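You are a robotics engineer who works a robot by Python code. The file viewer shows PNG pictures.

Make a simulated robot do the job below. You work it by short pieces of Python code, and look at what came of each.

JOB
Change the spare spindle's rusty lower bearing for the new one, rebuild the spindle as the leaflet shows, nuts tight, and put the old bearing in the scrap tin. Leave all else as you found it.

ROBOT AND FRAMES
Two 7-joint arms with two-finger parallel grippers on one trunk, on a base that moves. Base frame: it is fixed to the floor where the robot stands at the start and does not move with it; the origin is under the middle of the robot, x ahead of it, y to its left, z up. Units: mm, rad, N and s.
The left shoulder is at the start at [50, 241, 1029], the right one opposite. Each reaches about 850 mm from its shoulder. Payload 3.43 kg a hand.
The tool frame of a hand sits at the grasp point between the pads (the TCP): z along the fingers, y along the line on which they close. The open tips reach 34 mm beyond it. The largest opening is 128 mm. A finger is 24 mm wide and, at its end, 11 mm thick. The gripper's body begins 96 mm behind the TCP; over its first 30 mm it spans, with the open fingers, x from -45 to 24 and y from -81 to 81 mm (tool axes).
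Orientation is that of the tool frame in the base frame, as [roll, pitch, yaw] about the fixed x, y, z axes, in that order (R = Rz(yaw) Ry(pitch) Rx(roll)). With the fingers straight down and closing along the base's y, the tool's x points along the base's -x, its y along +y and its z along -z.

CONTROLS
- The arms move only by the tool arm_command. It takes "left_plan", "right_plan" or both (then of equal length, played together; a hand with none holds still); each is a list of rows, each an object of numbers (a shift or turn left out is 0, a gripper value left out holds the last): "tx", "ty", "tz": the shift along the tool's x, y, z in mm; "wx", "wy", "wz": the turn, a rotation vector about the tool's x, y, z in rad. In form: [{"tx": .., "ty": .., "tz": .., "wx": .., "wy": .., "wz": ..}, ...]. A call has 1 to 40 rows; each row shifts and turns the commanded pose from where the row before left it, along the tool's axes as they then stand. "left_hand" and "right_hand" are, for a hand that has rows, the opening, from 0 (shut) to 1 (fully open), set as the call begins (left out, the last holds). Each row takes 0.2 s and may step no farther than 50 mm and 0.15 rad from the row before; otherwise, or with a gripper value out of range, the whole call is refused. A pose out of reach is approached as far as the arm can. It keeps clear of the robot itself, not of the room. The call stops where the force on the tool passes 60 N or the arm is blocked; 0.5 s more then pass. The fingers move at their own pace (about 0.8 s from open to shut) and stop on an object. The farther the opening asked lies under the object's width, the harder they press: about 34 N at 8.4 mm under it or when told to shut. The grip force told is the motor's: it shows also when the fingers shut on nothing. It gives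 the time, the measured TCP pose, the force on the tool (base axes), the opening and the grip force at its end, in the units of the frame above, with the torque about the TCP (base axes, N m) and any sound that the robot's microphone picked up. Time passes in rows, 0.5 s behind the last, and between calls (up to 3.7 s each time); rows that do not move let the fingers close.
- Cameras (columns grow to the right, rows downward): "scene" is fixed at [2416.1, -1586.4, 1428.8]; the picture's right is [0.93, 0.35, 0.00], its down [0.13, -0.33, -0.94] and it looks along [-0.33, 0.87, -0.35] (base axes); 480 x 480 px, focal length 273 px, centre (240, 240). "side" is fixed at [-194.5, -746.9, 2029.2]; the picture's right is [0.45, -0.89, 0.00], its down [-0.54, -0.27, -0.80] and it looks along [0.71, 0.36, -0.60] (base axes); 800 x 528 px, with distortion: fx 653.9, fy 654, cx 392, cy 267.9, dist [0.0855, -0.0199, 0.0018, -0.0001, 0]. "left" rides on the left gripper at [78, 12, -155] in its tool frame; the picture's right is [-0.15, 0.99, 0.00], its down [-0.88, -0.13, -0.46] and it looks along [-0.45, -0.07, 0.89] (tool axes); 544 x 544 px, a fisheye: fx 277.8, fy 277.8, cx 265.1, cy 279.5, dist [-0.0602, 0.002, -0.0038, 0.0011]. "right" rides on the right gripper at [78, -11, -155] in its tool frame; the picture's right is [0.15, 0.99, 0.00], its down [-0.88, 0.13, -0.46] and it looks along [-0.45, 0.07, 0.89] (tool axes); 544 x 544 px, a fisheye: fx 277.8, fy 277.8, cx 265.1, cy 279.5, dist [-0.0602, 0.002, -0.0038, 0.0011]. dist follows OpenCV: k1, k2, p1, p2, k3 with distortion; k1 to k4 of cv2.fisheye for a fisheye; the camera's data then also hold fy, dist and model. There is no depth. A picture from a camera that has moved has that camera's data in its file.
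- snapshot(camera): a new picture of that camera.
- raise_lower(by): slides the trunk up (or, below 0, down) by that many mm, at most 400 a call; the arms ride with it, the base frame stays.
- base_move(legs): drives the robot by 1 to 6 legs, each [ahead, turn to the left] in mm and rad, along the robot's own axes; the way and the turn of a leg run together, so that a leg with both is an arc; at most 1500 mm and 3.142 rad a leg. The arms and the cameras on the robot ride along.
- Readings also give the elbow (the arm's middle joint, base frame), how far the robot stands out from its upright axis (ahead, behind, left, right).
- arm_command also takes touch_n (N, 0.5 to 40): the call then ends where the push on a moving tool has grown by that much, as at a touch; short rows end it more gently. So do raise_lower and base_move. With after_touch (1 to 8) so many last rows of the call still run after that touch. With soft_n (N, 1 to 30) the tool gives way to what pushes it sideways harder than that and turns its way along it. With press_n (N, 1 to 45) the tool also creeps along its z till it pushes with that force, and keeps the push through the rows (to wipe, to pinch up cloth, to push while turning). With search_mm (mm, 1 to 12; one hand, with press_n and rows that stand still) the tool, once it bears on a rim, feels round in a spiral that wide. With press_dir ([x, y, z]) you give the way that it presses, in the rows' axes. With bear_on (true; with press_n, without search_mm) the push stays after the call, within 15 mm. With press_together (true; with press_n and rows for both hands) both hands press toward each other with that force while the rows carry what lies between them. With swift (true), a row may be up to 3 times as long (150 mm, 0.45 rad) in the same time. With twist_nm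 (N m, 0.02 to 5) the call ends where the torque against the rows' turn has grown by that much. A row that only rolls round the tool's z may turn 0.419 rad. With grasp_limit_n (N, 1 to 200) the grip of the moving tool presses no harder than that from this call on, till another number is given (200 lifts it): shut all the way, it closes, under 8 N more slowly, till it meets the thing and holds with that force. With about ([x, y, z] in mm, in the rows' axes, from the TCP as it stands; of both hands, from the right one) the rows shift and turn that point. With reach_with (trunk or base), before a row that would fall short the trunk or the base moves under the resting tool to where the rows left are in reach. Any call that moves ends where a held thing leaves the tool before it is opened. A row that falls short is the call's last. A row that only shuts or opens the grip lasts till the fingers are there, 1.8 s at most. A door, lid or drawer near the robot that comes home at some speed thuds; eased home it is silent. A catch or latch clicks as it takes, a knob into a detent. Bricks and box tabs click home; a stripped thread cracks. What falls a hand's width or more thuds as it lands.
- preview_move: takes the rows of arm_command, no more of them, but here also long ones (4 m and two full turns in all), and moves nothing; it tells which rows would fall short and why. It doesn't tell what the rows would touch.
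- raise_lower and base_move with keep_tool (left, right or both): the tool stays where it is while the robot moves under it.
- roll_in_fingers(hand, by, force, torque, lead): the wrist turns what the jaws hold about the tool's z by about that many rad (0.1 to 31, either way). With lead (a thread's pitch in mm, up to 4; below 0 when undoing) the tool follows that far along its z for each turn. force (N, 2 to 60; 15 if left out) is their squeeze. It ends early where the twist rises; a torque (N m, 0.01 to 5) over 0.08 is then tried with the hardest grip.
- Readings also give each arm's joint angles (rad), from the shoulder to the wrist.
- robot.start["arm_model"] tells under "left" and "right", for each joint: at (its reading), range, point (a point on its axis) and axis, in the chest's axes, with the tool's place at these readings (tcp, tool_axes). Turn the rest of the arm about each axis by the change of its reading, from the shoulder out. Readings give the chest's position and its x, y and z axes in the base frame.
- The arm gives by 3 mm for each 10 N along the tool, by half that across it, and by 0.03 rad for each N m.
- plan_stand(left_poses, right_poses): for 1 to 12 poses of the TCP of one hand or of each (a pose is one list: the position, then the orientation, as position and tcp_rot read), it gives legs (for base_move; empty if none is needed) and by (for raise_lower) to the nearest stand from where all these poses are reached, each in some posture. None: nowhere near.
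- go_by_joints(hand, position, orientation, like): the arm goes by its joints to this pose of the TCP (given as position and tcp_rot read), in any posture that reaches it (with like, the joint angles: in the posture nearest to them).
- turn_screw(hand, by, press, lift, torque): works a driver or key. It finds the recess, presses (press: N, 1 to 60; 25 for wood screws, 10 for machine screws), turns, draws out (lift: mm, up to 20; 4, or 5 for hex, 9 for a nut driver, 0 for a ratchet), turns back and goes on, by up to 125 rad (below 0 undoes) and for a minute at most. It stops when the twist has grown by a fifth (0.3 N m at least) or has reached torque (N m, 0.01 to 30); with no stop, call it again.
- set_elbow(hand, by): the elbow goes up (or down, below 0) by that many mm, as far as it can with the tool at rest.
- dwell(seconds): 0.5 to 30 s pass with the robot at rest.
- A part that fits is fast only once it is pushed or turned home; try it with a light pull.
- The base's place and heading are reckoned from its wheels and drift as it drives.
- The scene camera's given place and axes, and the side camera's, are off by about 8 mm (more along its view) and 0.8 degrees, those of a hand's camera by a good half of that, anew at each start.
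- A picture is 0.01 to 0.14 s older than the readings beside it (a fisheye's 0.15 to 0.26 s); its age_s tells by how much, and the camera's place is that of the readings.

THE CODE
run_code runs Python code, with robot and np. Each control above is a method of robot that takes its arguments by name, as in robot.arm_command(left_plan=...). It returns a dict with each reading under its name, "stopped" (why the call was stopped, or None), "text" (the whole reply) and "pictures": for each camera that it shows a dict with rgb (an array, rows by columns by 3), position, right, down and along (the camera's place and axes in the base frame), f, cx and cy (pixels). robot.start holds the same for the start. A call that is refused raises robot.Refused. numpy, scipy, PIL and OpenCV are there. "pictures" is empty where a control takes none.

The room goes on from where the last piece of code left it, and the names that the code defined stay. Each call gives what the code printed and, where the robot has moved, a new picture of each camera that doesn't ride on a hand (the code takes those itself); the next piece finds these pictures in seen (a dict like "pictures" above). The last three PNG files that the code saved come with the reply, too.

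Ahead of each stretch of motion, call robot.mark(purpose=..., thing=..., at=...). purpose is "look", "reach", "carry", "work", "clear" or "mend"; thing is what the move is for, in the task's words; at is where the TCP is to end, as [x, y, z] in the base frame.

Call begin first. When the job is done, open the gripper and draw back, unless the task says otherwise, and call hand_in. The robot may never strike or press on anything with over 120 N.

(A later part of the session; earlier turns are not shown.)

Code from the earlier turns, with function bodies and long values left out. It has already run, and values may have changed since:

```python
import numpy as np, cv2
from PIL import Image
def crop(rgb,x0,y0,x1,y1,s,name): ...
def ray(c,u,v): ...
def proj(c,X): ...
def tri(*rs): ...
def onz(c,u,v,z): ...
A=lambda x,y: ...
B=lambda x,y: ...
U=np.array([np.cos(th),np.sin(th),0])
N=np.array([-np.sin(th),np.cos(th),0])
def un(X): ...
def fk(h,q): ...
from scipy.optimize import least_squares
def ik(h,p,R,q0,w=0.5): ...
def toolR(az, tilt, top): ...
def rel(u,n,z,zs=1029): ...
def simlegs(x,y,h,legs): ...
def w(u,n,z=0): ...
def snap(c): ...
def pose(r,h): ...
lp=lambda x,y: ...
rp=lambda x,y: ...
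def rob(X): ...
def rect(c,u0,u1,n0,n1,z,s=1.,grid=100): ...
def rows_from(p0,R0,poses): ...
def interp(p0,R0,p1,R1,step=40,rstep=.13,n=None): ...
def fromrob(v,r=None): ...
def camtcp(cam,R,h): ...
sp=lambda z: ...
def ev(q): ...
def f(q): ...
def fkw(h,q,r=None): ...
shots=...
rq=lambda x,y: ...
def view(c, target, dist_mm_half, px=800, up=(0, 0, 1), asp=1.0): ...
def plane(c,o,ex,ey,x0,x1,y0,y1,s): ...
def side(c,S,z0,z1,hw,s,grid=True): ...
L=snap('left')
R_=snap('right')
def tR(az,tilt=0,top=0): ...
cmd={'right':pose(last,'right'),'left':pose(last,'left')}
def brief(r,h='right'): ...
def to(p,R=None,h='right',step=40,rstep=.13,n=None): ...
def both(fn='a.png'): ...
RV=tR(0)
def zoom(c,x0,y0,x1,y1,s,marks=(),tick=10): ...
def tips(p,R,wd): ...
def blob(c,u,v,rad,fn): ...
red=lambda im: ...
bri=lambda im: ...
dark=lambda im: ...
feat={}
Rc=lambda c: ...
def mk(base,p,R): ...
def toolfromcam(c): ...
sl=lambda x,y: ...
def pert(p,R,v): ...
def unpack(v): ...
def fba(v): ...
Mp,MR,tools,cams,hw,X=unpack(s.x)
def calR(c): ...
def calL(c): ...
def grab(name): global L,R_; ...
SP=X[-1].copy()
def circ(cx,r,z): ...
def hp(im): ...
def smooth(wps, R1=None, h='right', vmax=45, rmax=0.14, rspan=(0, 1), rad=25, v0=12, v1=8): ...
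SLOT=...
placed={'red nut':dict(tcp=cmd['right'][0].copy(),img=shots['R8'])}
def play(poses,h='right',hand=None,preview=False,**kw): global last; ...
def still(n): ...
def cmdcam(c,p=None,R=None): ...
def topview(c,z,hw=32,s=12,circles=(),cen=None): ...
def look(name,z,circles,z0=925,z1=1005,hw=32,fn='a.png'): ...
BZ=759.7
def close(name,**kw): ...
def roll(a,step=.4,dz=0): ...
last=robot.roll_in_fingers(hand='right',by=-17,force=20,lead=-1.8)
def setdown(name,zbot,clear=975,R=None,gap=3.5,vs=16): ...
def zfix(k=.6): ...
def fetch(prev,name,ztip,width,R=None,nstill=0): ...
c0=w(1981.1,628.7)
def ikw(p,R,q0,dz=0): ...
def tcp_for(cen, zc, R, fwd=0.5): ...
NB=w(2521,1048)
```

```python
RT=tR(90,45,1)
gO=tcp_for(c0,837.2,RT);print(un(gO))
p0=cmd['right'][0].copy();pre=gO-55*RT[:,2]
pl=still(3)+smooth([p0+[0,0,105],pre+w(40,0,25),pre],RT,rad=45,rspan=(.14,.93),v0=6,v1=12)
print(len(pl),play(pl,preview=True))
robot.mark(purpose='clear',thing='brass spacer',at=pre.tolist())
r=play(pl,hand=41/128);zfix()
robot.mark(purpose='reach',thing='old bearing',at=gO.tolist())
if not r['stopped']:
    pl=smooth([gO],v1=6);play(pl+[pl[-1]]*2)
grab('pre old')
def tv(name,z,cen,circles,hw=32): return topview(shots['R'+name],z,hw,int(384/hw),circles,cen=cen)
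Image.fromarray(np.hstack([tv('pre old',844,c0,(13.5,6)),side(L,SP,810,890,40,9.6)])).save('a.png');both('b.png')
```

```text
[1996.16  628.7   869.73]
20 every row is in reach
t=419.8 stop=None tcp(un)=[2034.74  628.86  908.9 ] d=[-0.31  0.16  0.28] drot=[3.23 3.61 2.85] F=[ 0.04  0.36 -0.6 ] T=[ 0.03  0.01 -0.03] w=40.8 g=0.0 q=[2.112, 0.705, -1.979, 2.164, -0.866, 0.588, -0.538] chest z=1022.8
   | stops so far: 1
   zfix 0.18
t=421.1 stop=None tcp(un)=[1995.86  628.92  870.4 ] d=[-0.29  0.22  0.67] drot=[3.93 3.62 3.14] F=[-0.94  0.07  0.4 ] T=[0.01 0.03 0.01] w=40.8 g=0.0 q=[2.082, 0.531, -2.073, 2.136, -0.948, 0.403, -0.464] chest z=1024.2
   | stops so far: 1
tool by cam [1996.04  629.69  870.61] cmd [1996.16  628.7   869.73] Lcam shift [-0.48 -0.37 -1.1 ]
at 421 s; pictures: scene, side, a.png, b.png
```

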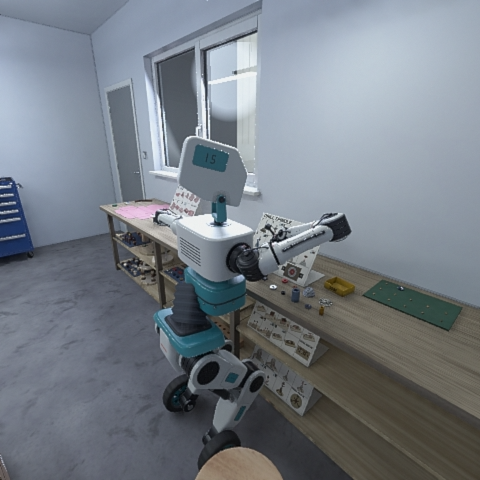

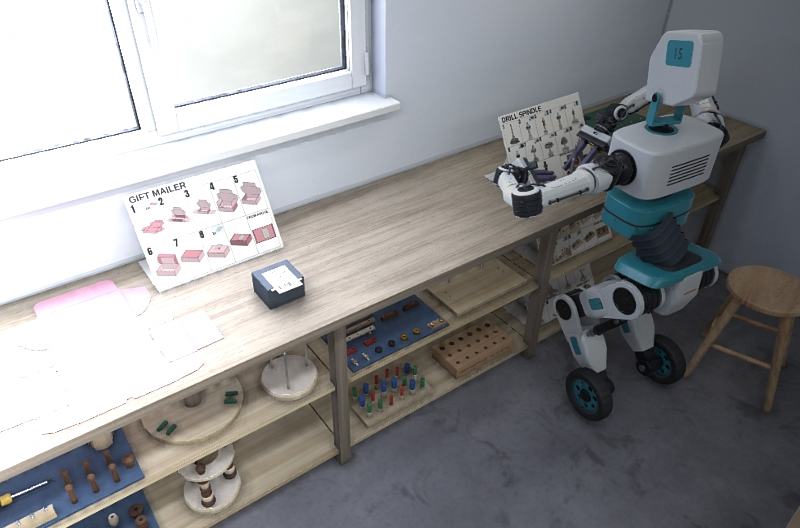

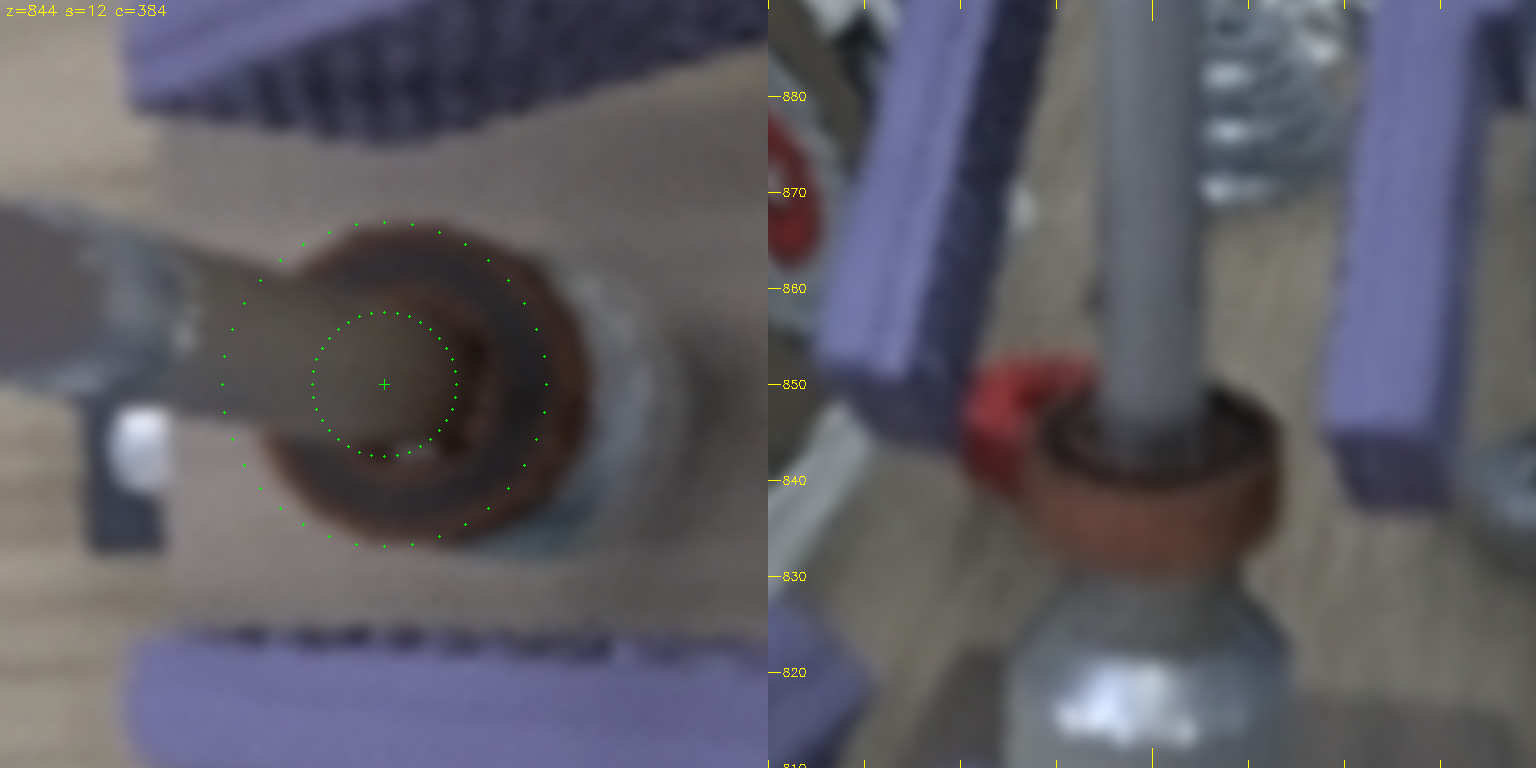

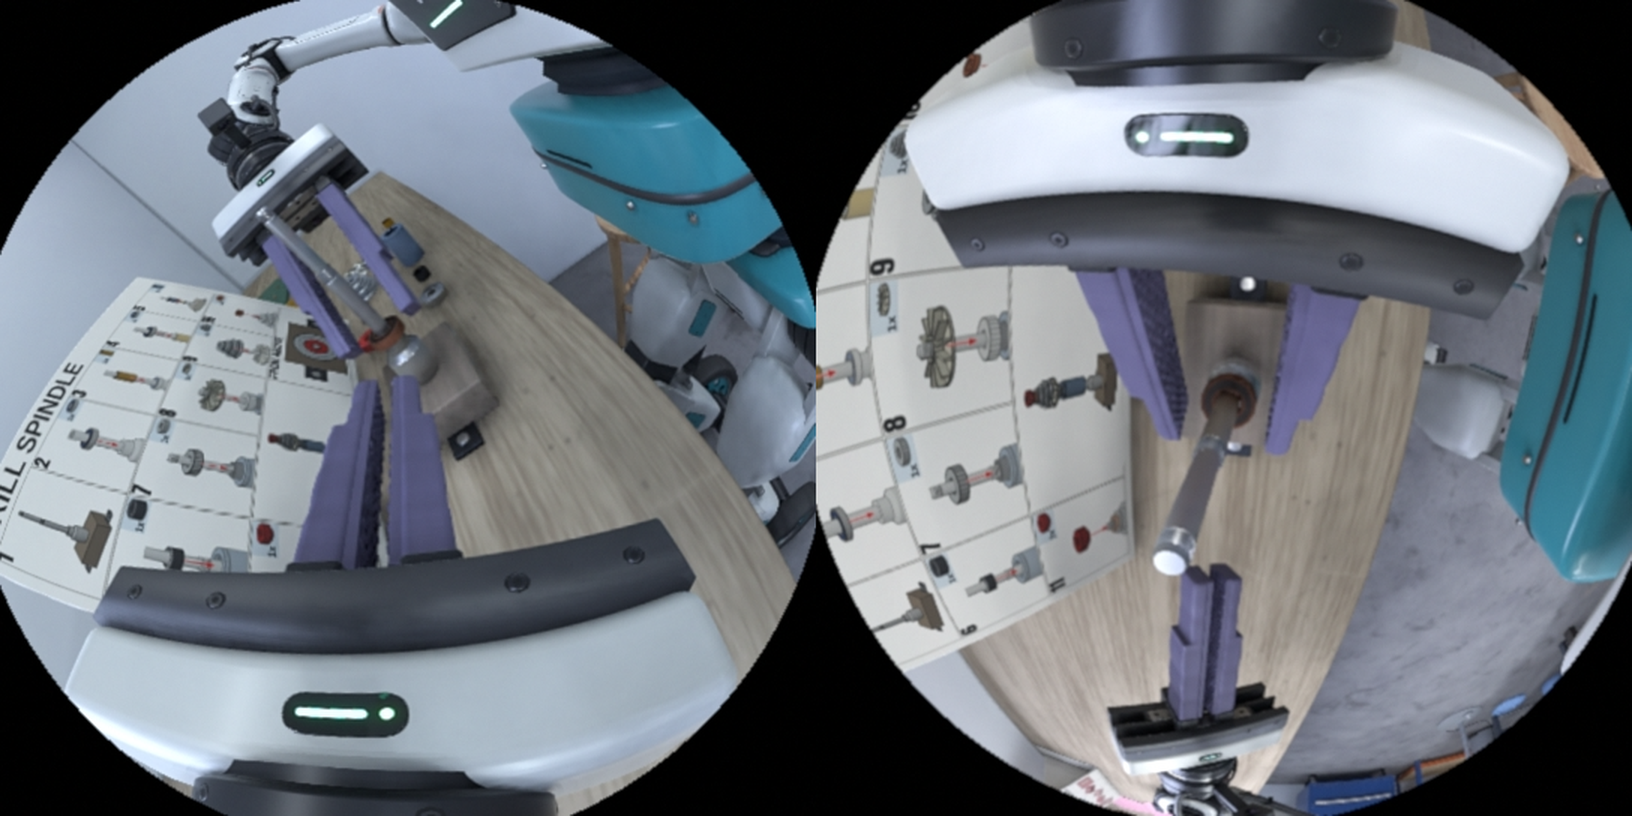

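```python
cT=c0+w(1.3,0);gO=tcp_for(cT,835.8,RT)
play([(gO,RT)]);close('old')
grab('grip old')
Image.fromarray(np.hstack([tv('grip old',843.5,cT,(13.5,6)),side(L,SP,810,890,40,9.6)])).save('a.png')
# tin and new bearing from the earlier pictures
ims=[rect(calR(shots[k]),2220,2640,760,1110,z,2,50) for k,z in (('R3',790),('R4',772))]
Image.fromarray(np.hstack(ims)).save('b.png')
ims=[rect(calR(shots[k]),2220,2640,760,1110,z,2,50) for k,z in (('R2',790),('Rput red nut' if 'Rput red nut' in shots else 'R8',790))]
Image.fromarray(np.hstack(ims)).save('c.png')
```

```text
t=421.6 stop=None tcp(un)=[1997.23  629.53  868.9 ] d=[-0.22  0.83  0.57] drot=[3.92 5.62 3.13] F=[-0.01  0.22  0.8 ] T=[0.   0.01 0.  ] w=40.8 g=0.1 q=[2.079, 0.536, -2.077, 2.138, -0.951, 0.401, -0.468] chest z=1024.2
   | stops so far: 1
t=423.0 stop=None tcp(un)=[1997.01  629.53  869.  ] d=[-0.45  0.83  0.67] drot=[-3.25 -1.4   4.34] F=[-0.18 -0.09  0.1 ] T=[-0.01 -0.   -0.01] w=27.0 g=34.0 q=[2.079, 0.531, -2.073, 2.133, -0.944, 0.412, -0.468] chest z=1024.2
   | stops so far: 1
tool by cam [1996.97  628.24  867.78] cmd [1997.46  628.7   868.33] Lcam shift [-0.62 -0.33 -1.2 ]
at 423 s; pictures: scene, side, a.png, b.png, c.png
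```

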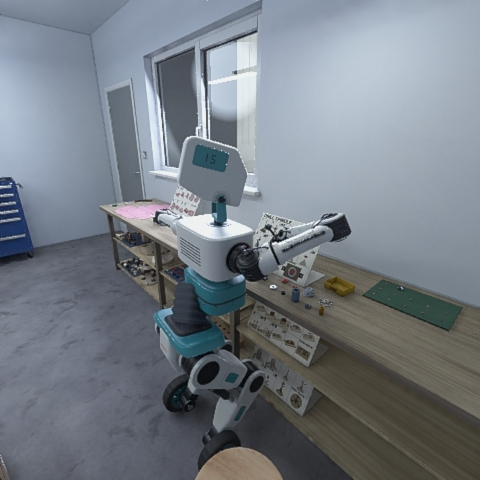

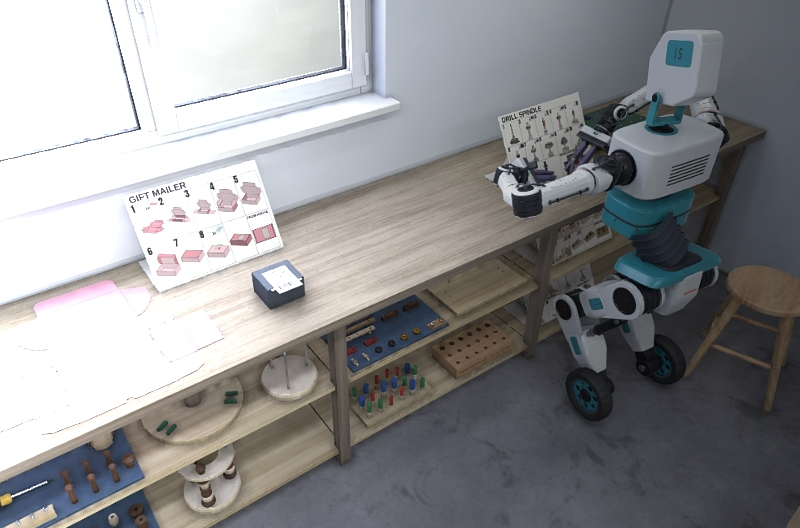

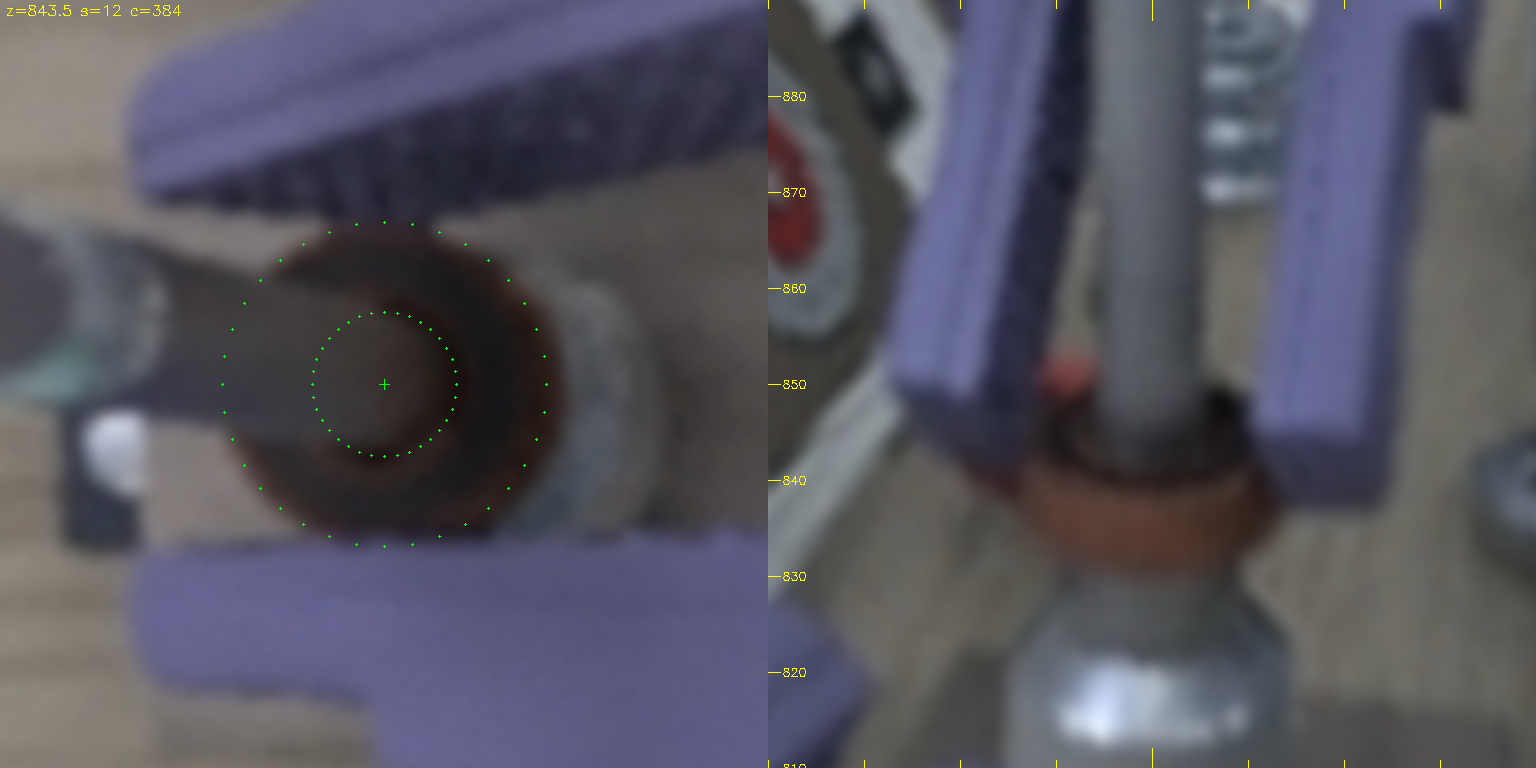

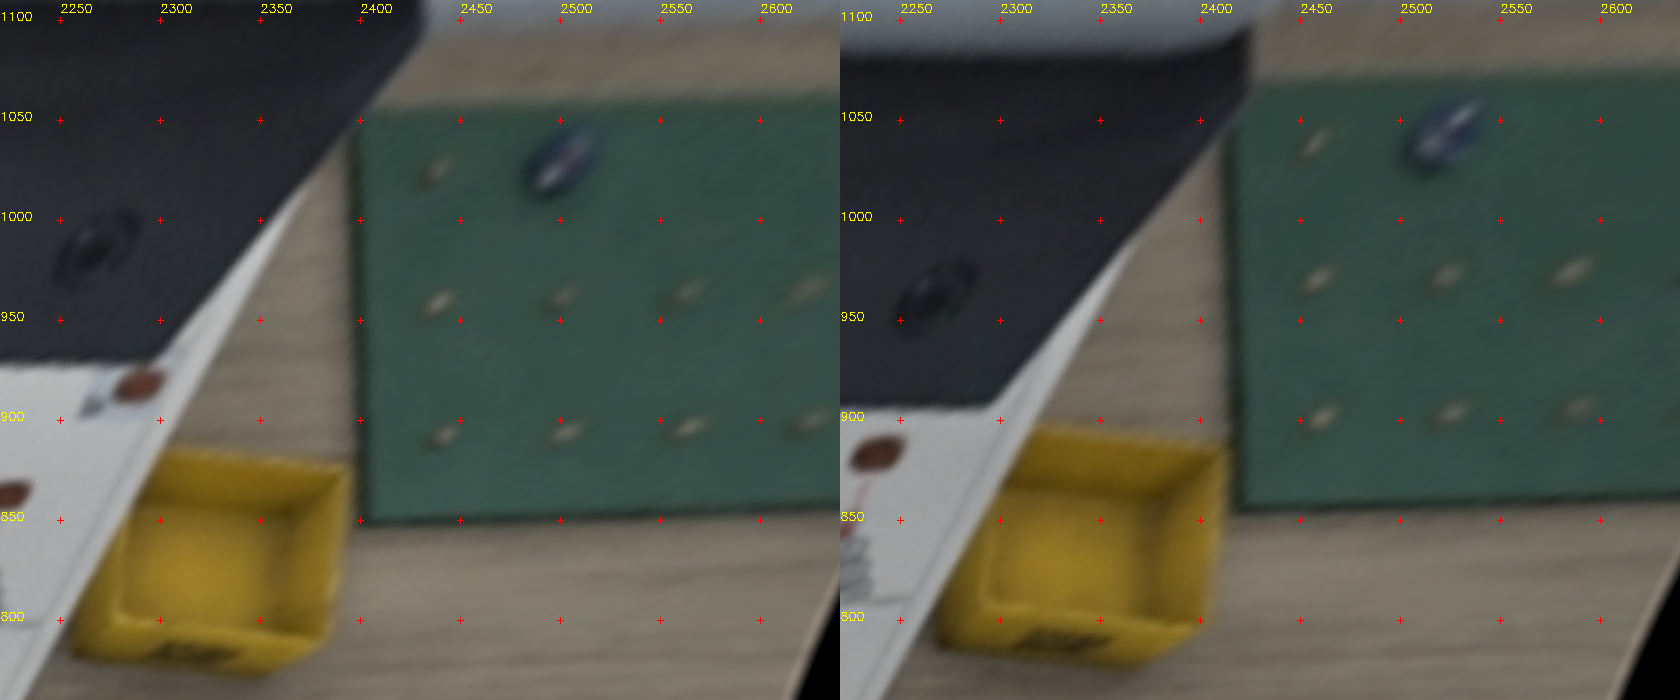

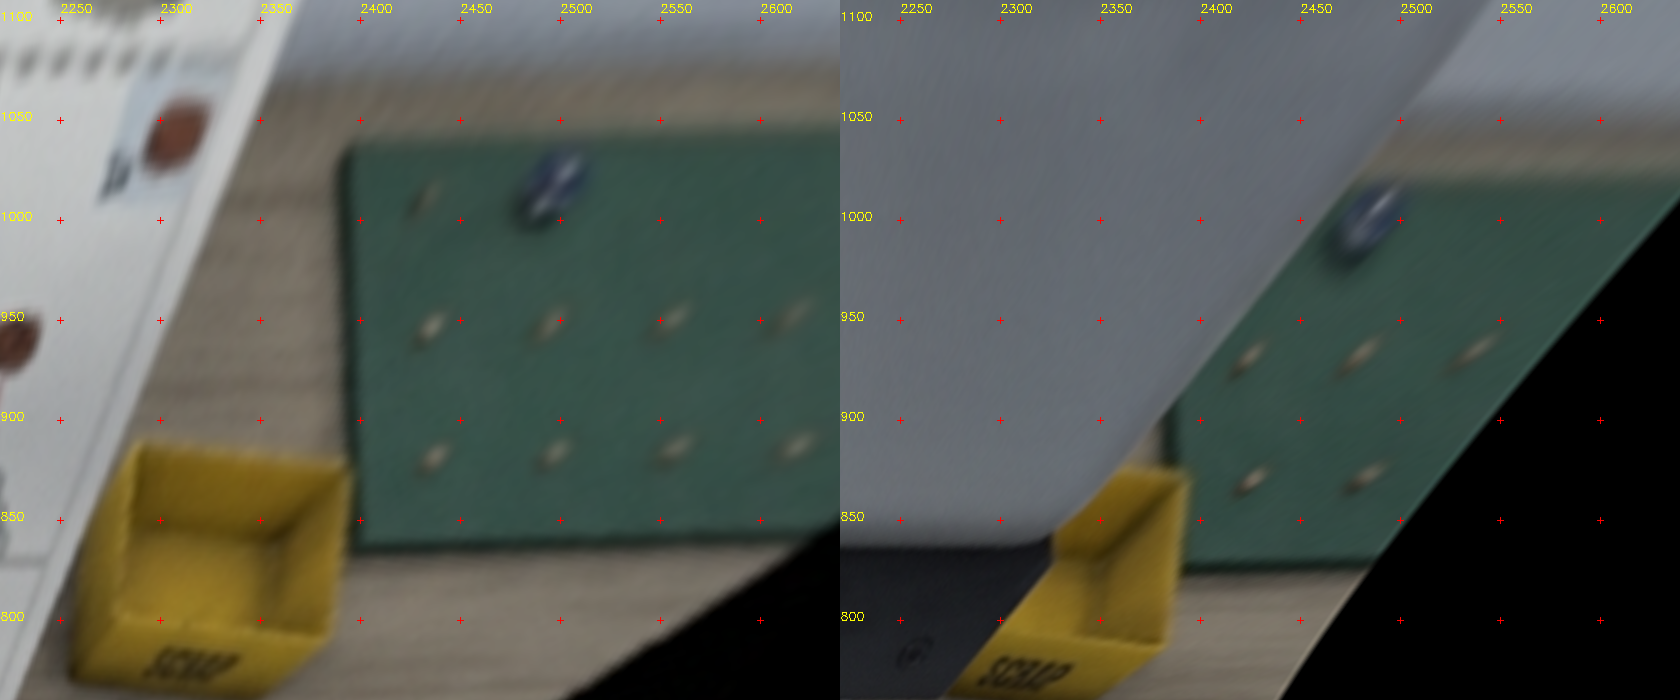

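```python
teach=dict(tcp=cmd['right'][0].copy(),img=shots['Rgrip old'])
def chain(*segs):
    # segs: callables that plan from the end of the one before
    keep=cmd['right'];out=[]
    for s_ in segs: out+=s_();cmd['right']=out[-1]
    cmd['right']=keep;return out
RTin=tR(5,45,1);TIN=w(2336,848)
p0=cmd['right'][0].copy();tt=tcp_for(TIN,812,RTin)
pl=chain(lambda:smooth([p0+[0,0,125]],vmax=18,v0=4,v1=18),
         lambda:smooth([p0+[0,0,160],w(2270,670,1010),tt+[0,0,70],tt],RTin,rad=30,v0=18,v1=8,rspan=(.1,.85)))
print(len(pl),play(pl,preview=True))
robot.mark(purpose='carry',thing='old bearing',at=tcp_for(TIN,763,RTin).tolist())
play(pl+[pl[-1]]*2)
grab('over tin')
Image.fromarray(np.hstack([topview(shots['Rover tin'],791,96,4,(13.5,),cen=TIN),cv2.resize(R_['rgb'],(768,768))])).save('a.png')
```

```text
24 every row is in reach
t=428.3 stop=None tcp(un)=[2338.96  833.32  844.  ] d=[ 1.65  0.32 -0.53] drot=[-1.49  1.   -1.25] F=[ 0.19 -0.35 -1.  ] T=[ 0.01 -0.   -0.02] w=27.0 g=33.9 q=[1.995, 1.094, -2.121, 2.033, -2.166, 0.829, 1.077] chest z=1023.4
   | stops so far: 1
tool by cam [2339.4   834.77  844.67] cmd [2337.31  833.    844.53] Lcam shift [-0.62 -0.33 -1.1 ]
at 428 s; pictures: scene, side, a.png
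```

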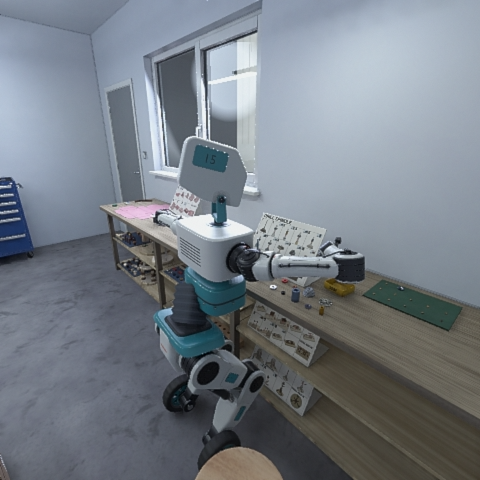

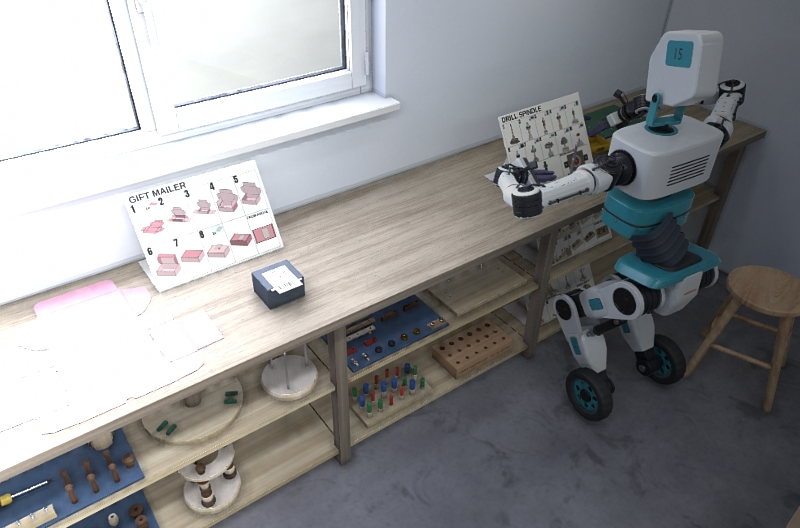

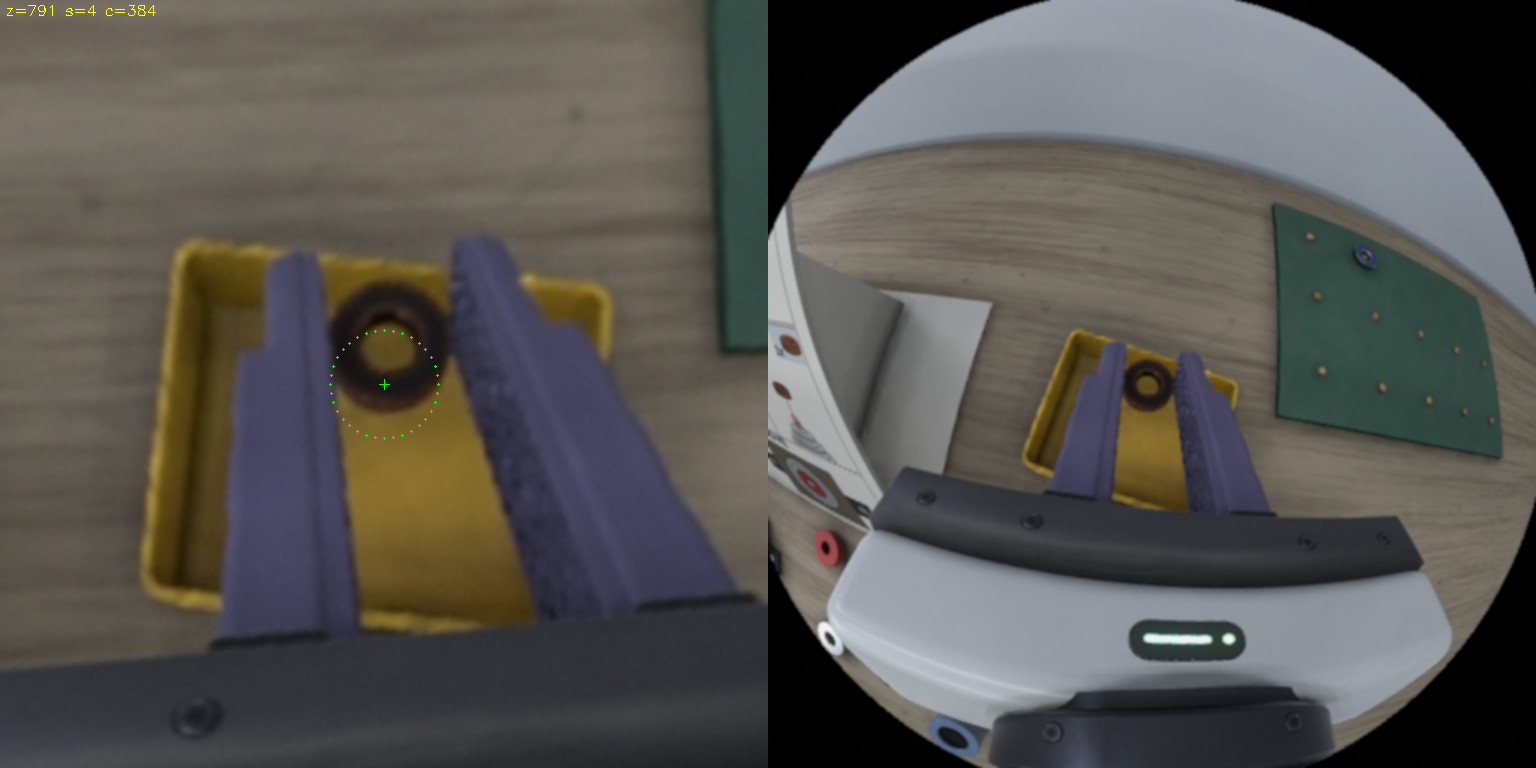

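```python
TIN=w(2334,840);tt=tcp_for(TIN,767,RTin)
play(smooth([tt+[0,0,25],tt],v0=10,v1=5))
r=play([(tt-[0,0,i],RTin) for i in range(1,10)],touch_n=2.5)
print('corner z',(cmd['right'][0]+RTin@[-12,0,34])[2])
grab('in tin')
# new bearing from the views so far
obs=[]
for k in ('Rover tin','Rin tin'):
    c=cmdcam(shots[k]);u,v=proj(c,w(2523,1046,771))[0];b=blob(c,u,v,12,lambda im:im[...,2]-im[...,1]);obs.append(ray(c,*b));print(b,(u,v))
obs+=[ray(cams[k],*v) for k,v in feat['newb'].items()]
X,e=tri(*obs);print(un(X),e)
Image.fromarray(np.hstack([topview(shots[k],X[2],64,6,(13.5,),cen=X) for k in ('Rover tin','Rin tin')])).save('a.png')
```

```text
t=429.5 stop=None tcp(un)=[2335.27  825.35  799.8 ] d=[-0.04  0.35  0.27] drot=[-0.56  1.79  0.46] F=[0.89 0.02 0.  ] T=[-0.03  0.02 -0.02] w=27.0 g=33.8 q=[1.869, 1.098, -2.122, 2.051, -2.342, 0.796, 1.194] chest z=1023.4
   | stops so far: 1
t=431.0 stop=stopped in row 5 (right hand): the force on the tool changed by as much as was asked; the commanded pose now lies on the row's line, as far along as the tool got tcp(un)=[2335.27  825.35  797.6 ] d=[-0.04  0.35  7.07] drot=[-0.56  1.79  0.46] F=[-0.35 -0.41  0.5 ] T=[0.02 0.07 0.03] w=27.0 g=33.9 q=[1.862, 1.098, -2.121, 2.049, -2.347, 0.794, 1.196] chest z=1023.4
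   | stops so far: 1
   | stopped in row 5 (right hand): the force on the tool changed by as much as was asked; the commanded pose now lies on the row's line, as far along as the tool got
   cmd now [2335.31  825.    798.06]
corner z 765.5282589148189
tool by cam [2335.29  825.6   798.51] cmd [2335.31  825.    798.06] Lcam shift [-0.62 -0.33 -1.2 ]
[423.23 180.58] (np.float64(421.1823337193315), np.float64(182.5457053305088))
[440.16 158.77] (np.float64(437.7141001092653), np.float64(160.34559834497253))
[2528.14 1053.53  770.99] [0.9304721440925531, 1.3657217575101883, 1.7764387329457096, 0.6099642121113042]
at 431 s; pictures: scene, side, a.png
```

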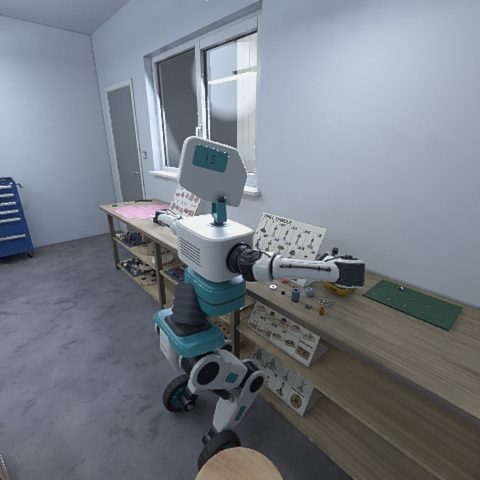

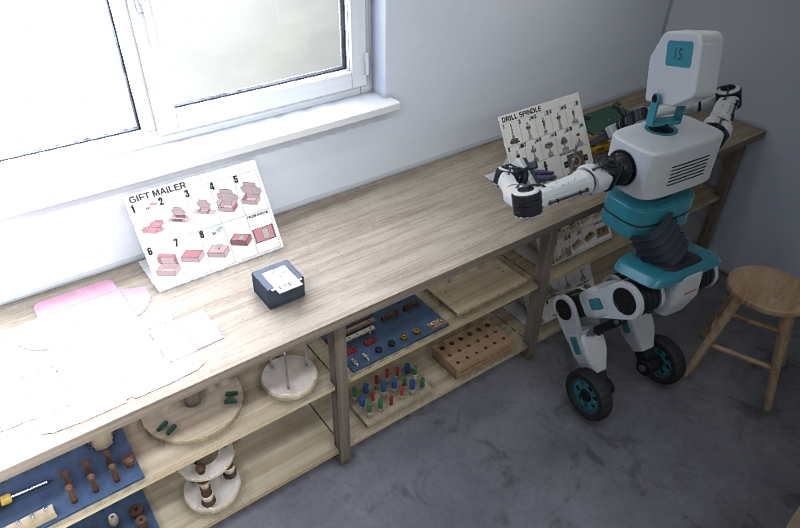

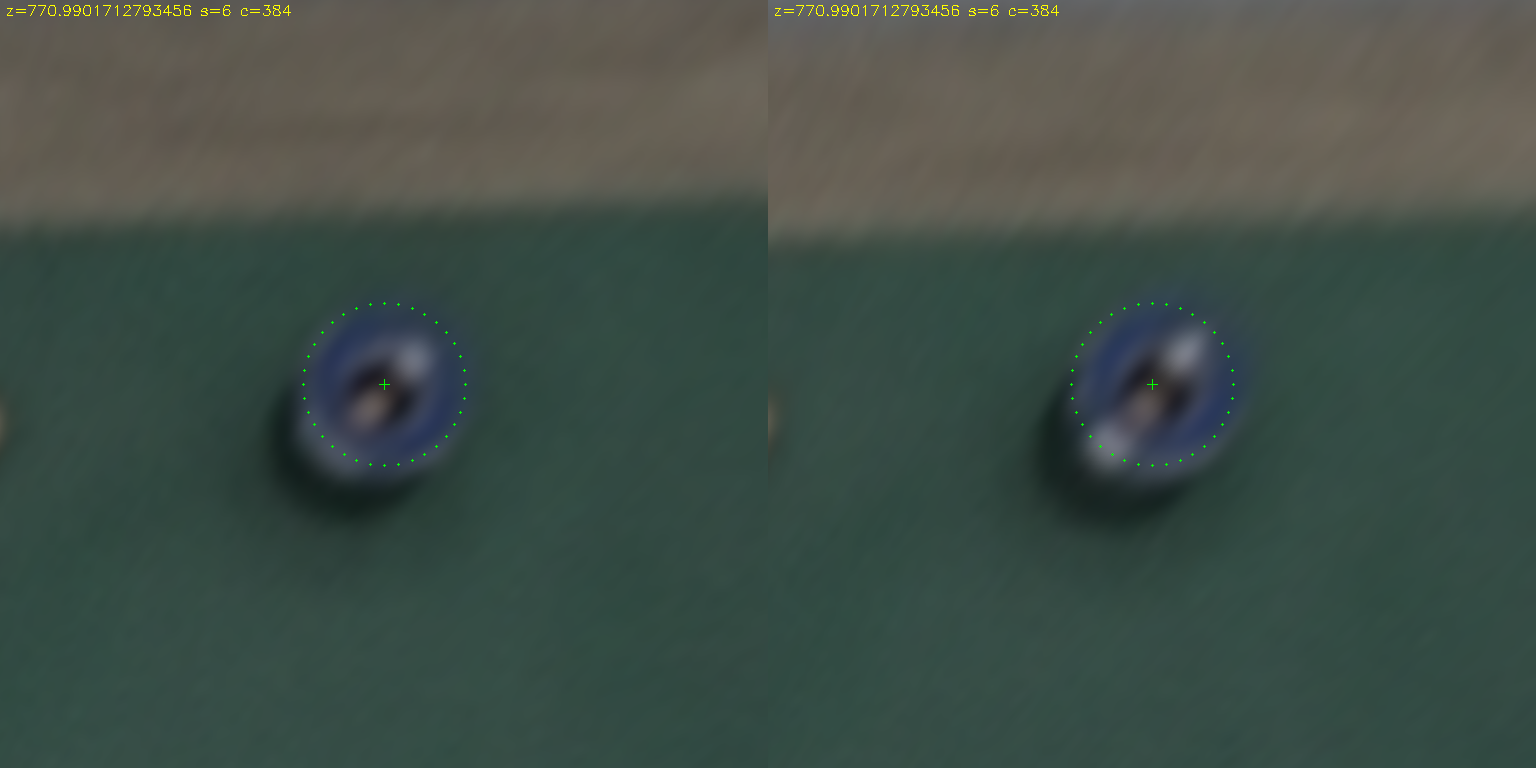

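```python
NB=X.copy();RN=tR(-19,45,1)
p0=cmd['right'][0].copy();hv=tcp_for(NB,792,RN)
pl=still(3)+smooth([p0+[0,0,80],hv+w(-20,-25,40),hv],RN,rad=30,v0=6,v1=7,rspan=(.2,.85))
pl+=[pl[-1]]*2
print(len(pl),play(pl+[(tcp_for(NB,764,RN),RN)],preview=True))
robot.mark(purpose='clear',thing='old bearing',at=(p0+[0,0,80]).tolist())
play(pl[:3],hand=41/128)
robot.mark(purpose='reach',thing='new bearing',at=tcp_for(NB,765,RN).tolist())
play(pl[3:])
grab('over new')
Image.fromarray(np.hstack([topview(shots['Rover new'],772,32,12,(13.5,6),cen=NB),cv2.resize(R_['rgb'],(768,768))])).save('a.png')
```

```text
17 every row is in reach
t=431.9 stop=None tcp(un)=[2335.36  825.4   797.6 ] d=[ 0.05  0.4  -0.46] drot=[-0.56  1.79  0.46] F=[0.49 0.15 0.1 ] T=[ 0.01 -0.    0.01] w=40.8 g=0.0 q=[1.862, 1.098, -2.121, 2.049, -2.347, 0.794, 1.196] chest z=1023.4
   | stops so far: 1
t=435.0 stop=None tcp(un)=[2522.86 1038.92  823.  ] d=[-0.37 -0.37 -1.53] drot=[-0.74 -0.93 -3.62] F=[-0.45  0.21  0.4 ] T=[0.03 0.01 0.  ] w=40.8 g=0.0 q=[1.616, 0.56, -1.916, 0.62, -1.632, 0.688, 0.492] chest z=1024.9
   | stops so far: 1
tool by cam [2522.98 1040.43  822.79] cmd [2523.23 1039.29  824.53] Lcam shift [-0.62 -0.33 -1.2 ]
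at 435 s; pictures: scene, side, a.png
```

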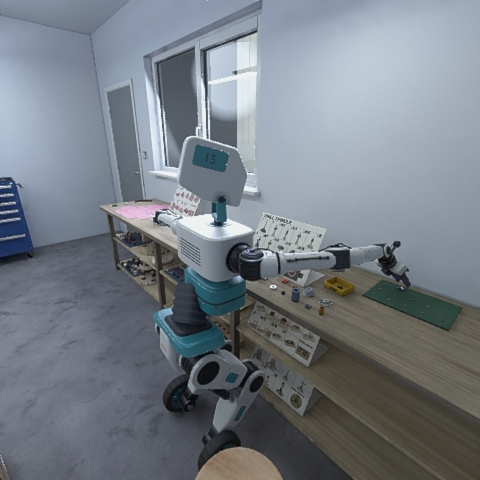

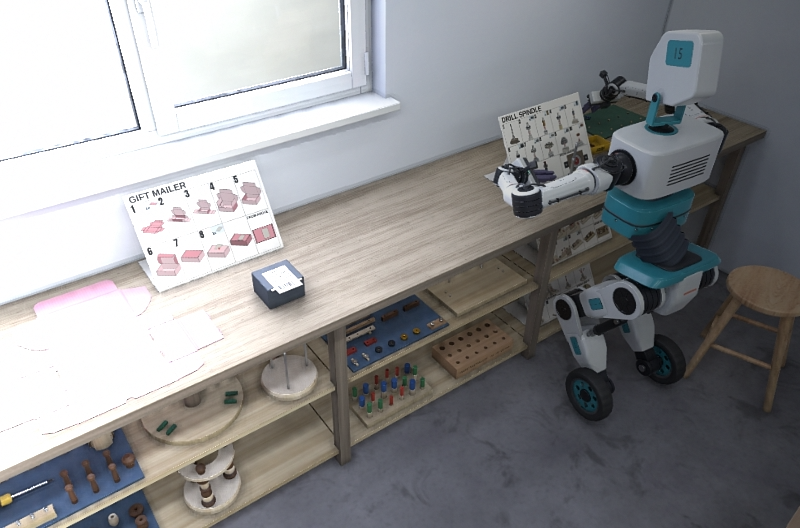

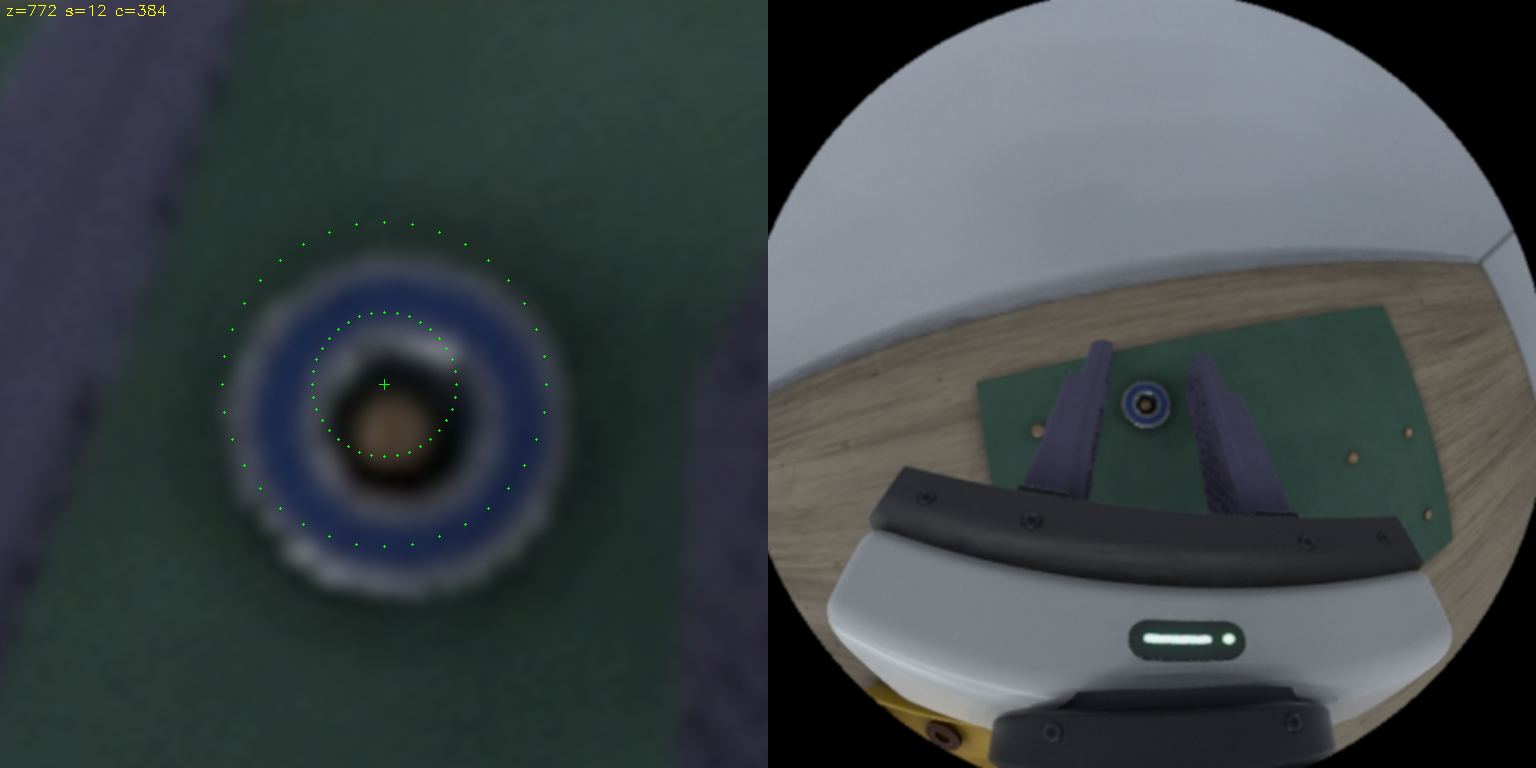

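```python
def bluefit(c,cen,z,s=8,hw=22):
    im=plane(c,np.array([cen[0],cen[1],z]),U,N,-hw,hw,-hw,hw,s).astype(float)
    m=(im[...,2]-im[...,0])/(im.sum(-1)+20)
    yy,xx=np.mgrid[:m.shape[0],:m.shape[1]];xx=xx/s-hw;yy=hw-yy/s
    def f(v):
        r=np.hypot(xx-v[0],yy-v[1]);return ((v[4]*np.exp(-.5*((r-v[2])/v[3])**2)+v[5]-m)*(r0<14))[::2,::2].ravel()
    v=np.array([0,0,10,1.5,.2,0.02])
    for _ in range(3):
        r0=np.hypot(xx-v[0],yy-v[1]);v=least_squares(f,v).x
    return v
v0=bluefit(cmdcam(shots['Rput upper bearing']),placed['upper bearing']['tcp'],placed['upper bearing']['tcp'][2]-34+6.8);print('upper',v0)
rs=[]
for k in ('Rover new','Rover tin','Rin tin'):
    c=calR(shots[k]);c2=cmdcam(shots[k])
    v=bluefit(c2,NB,772);print(k,v,un(c2['position']),un(c['position']))
    X_=np.array([NB[0],NB[1],772])+w(v[0],v[1]);o=(c2['position']);d=X_-o;rs.append((o+(c['position']-o)*[0,0,.5],d/np.linalg.norm(d)))
    print('   z by size',o[2]-(o[2]-772)*v0[2]/v[2])
X,e=tri(*rs);print(un(X),e)
```

```text
upper [ 0.   -0.61 10.01  1.33  0.27  0.01]
Rover new [ 1.36 -3.15 10.28  1.92  0.28 -0.02] [2491.37  994.09  989.95] [2490.62  995.02  988.05]
   z by size 777.7597002070047
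Rover tin [-0.27 -1.53 10.4   3.7   0.17 -0.  ] [2326.59  778.75 1009.95] [2328.72  780.67 1010.16]
   z by size 781.0017339656321
Rin tin [ 1.06 -0.85 10.38  3.81  0.18 -0.02] [2324.59  770.75  963.48] [2325.06  771.36  963.97]
   z by size 778.8547098897216
[2528.04 1050.56  773.22] [1.3041143589392976, 1.0396196256649455, 0.4289951065210499]
at 435 s; pictures: none, as the robot has not moved
```

```python
NBc=w(2529.0,1049.8)
tt=tcp_for(NBc,771.5,RN)
play(smooth([tt],v0=8,v1=4))
r=play([(tt-[0,0,i],RN) for i in range(1,11)],touch_n=2.5)
zc=(cmd['right'][0]+RN@[-12,0,34])[2];print('corner z',zc)
grab('at new')
v=bluefit(cmdcam(shots['Rat new']),NBc,zc+8.5);print(v)
Image.fromarray(tv('at new',zc+8.5,NBc,(13.5,6))).save('a.png')
```

```text
t=435.7 stop=None tcp(un)=[2524.16 1035.42  804.5 ] d=[ 0.06 -0.14  0.47] drot=[-0.74 -0.93 -3.62] F=[-0.32  0.17  0.5 ] T=[-0.    0.02 -0.01] w=40.8 g=0.1 q=[1.587, 0.571, -1.923, 0.634, -1.648, 0.651, 0.518] chest z=1024.9
   | stops so far: 1
t=437.5 stop=stopped in row 6 (right hand): the force on the tool changed by as much as was asked; the commanded pose now lies on the row's line, as far along as the tool got tcp(un)=[2524.15 1035.87  799.9 ] d=[0.05 0.3  5.87] drot=[-0.74 -0.93 -3.62] F=[0.13 0.18 0.4 ] T=[ 0.    0.   -0.01] w=40.8 g=0.1 q=[1.578, 0.564, -1.922, 0.625, -1.648, 0.648, 0.517] chest z=1024.9
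   | stops so far: 1
   | stopped in row 6 (right hand): the force on the tool changed by as much as was asked; the commanded pose now lies on the row's line, as far along as the tool got
   cmd now [2524.1  1035.56  799.99]
corner z 767.4628081330759
tool by cam [2523.4  1036.77  800.08] cmd [2524.1  1035.56  799.99] Lcam shift [-0.62 -0.33 -1.2 ]
[-1.3  -1.5  10.05  1.89  0.27 -0.02]
at 438 s; pictures: scene, side, a.png
```

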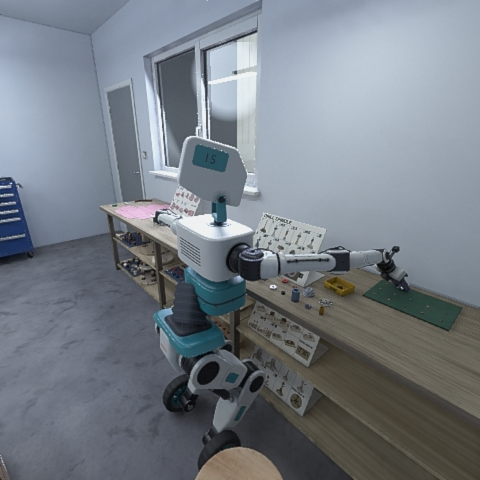

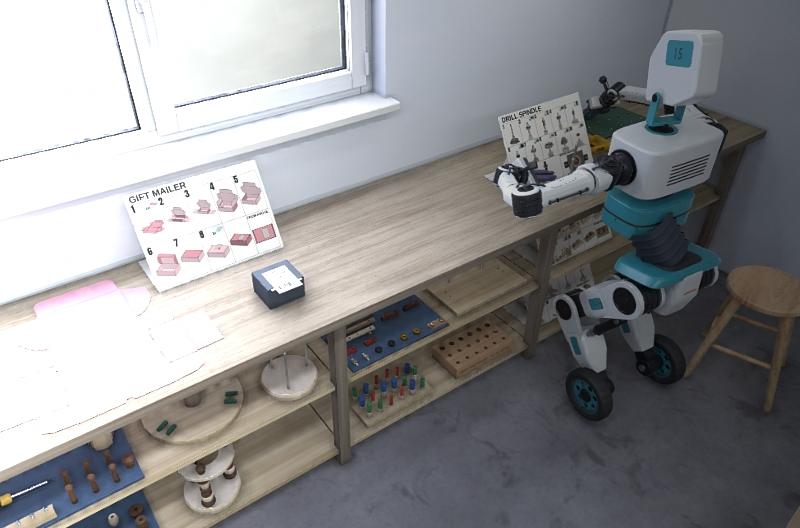

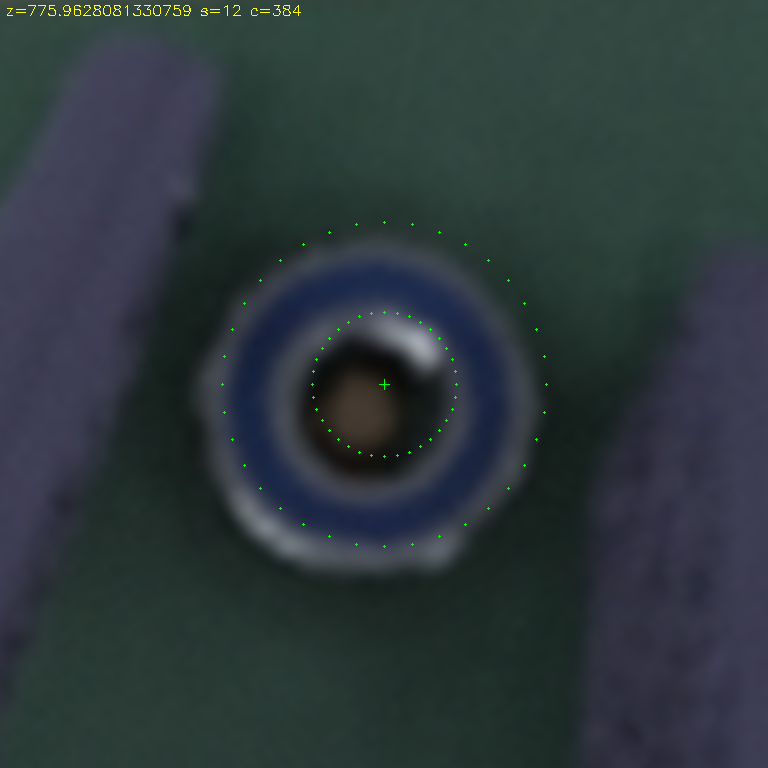

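```python
NBc=NBc+w(-1.1,-1.2);gN=tcp_for(NBc,zc+0.5,RN)
play([(gN,RN)]);close('new')
grab('grip new')
v=bluefit(cmdcam(shots['Rgrip new']),NBc,zc+8.3);print(v)
Image.fromarray(tv('grip new',zc+8.3,NBc,(13.5,6))).save('a.png')
```

```text
t=438.2 stop=None tcp(un)=[2523.3  1033.83  802.  ] d=[ 0.31 -0.53  1.51] drot=[-0.74 -0.93 -3.62] F=[ 0.12  0.41 -0.3 ] T=[-0.04  0.03  0.  ] w=40.8 g=0.0 q=[1.585, 0.574, -1.93, 0.648, -1.66, 0.646, 0.538] chest z=1024.9
   | stops so far: 1
t=439.3 stop=None tcp(un)=[2523.39 1033.88  801.9 ] d=[ 0.39 -0.48  1.41] drot=[-0.74 -0.93 -3.62] F=[-0.39 -0.55  0.4 ] T=[ 0.02 -0.01  0.  ] w=26.4 g=33.9 q=[1.585, 0.574, -1.929, 0.648, -1.66, 0.648, 0.538] chest z=1024.9
   | stops so far: 1
tool by cam [2524.02 1035.45  801.3 ] cmd [2523.   1034.36  800.49] Lcam shift [-0.62 -0.33 -1.2 ]
[ 0.05  0.04 10.1   1.45  0.23  0.02]
at 439 s; pictures: scene, side, a.png
```

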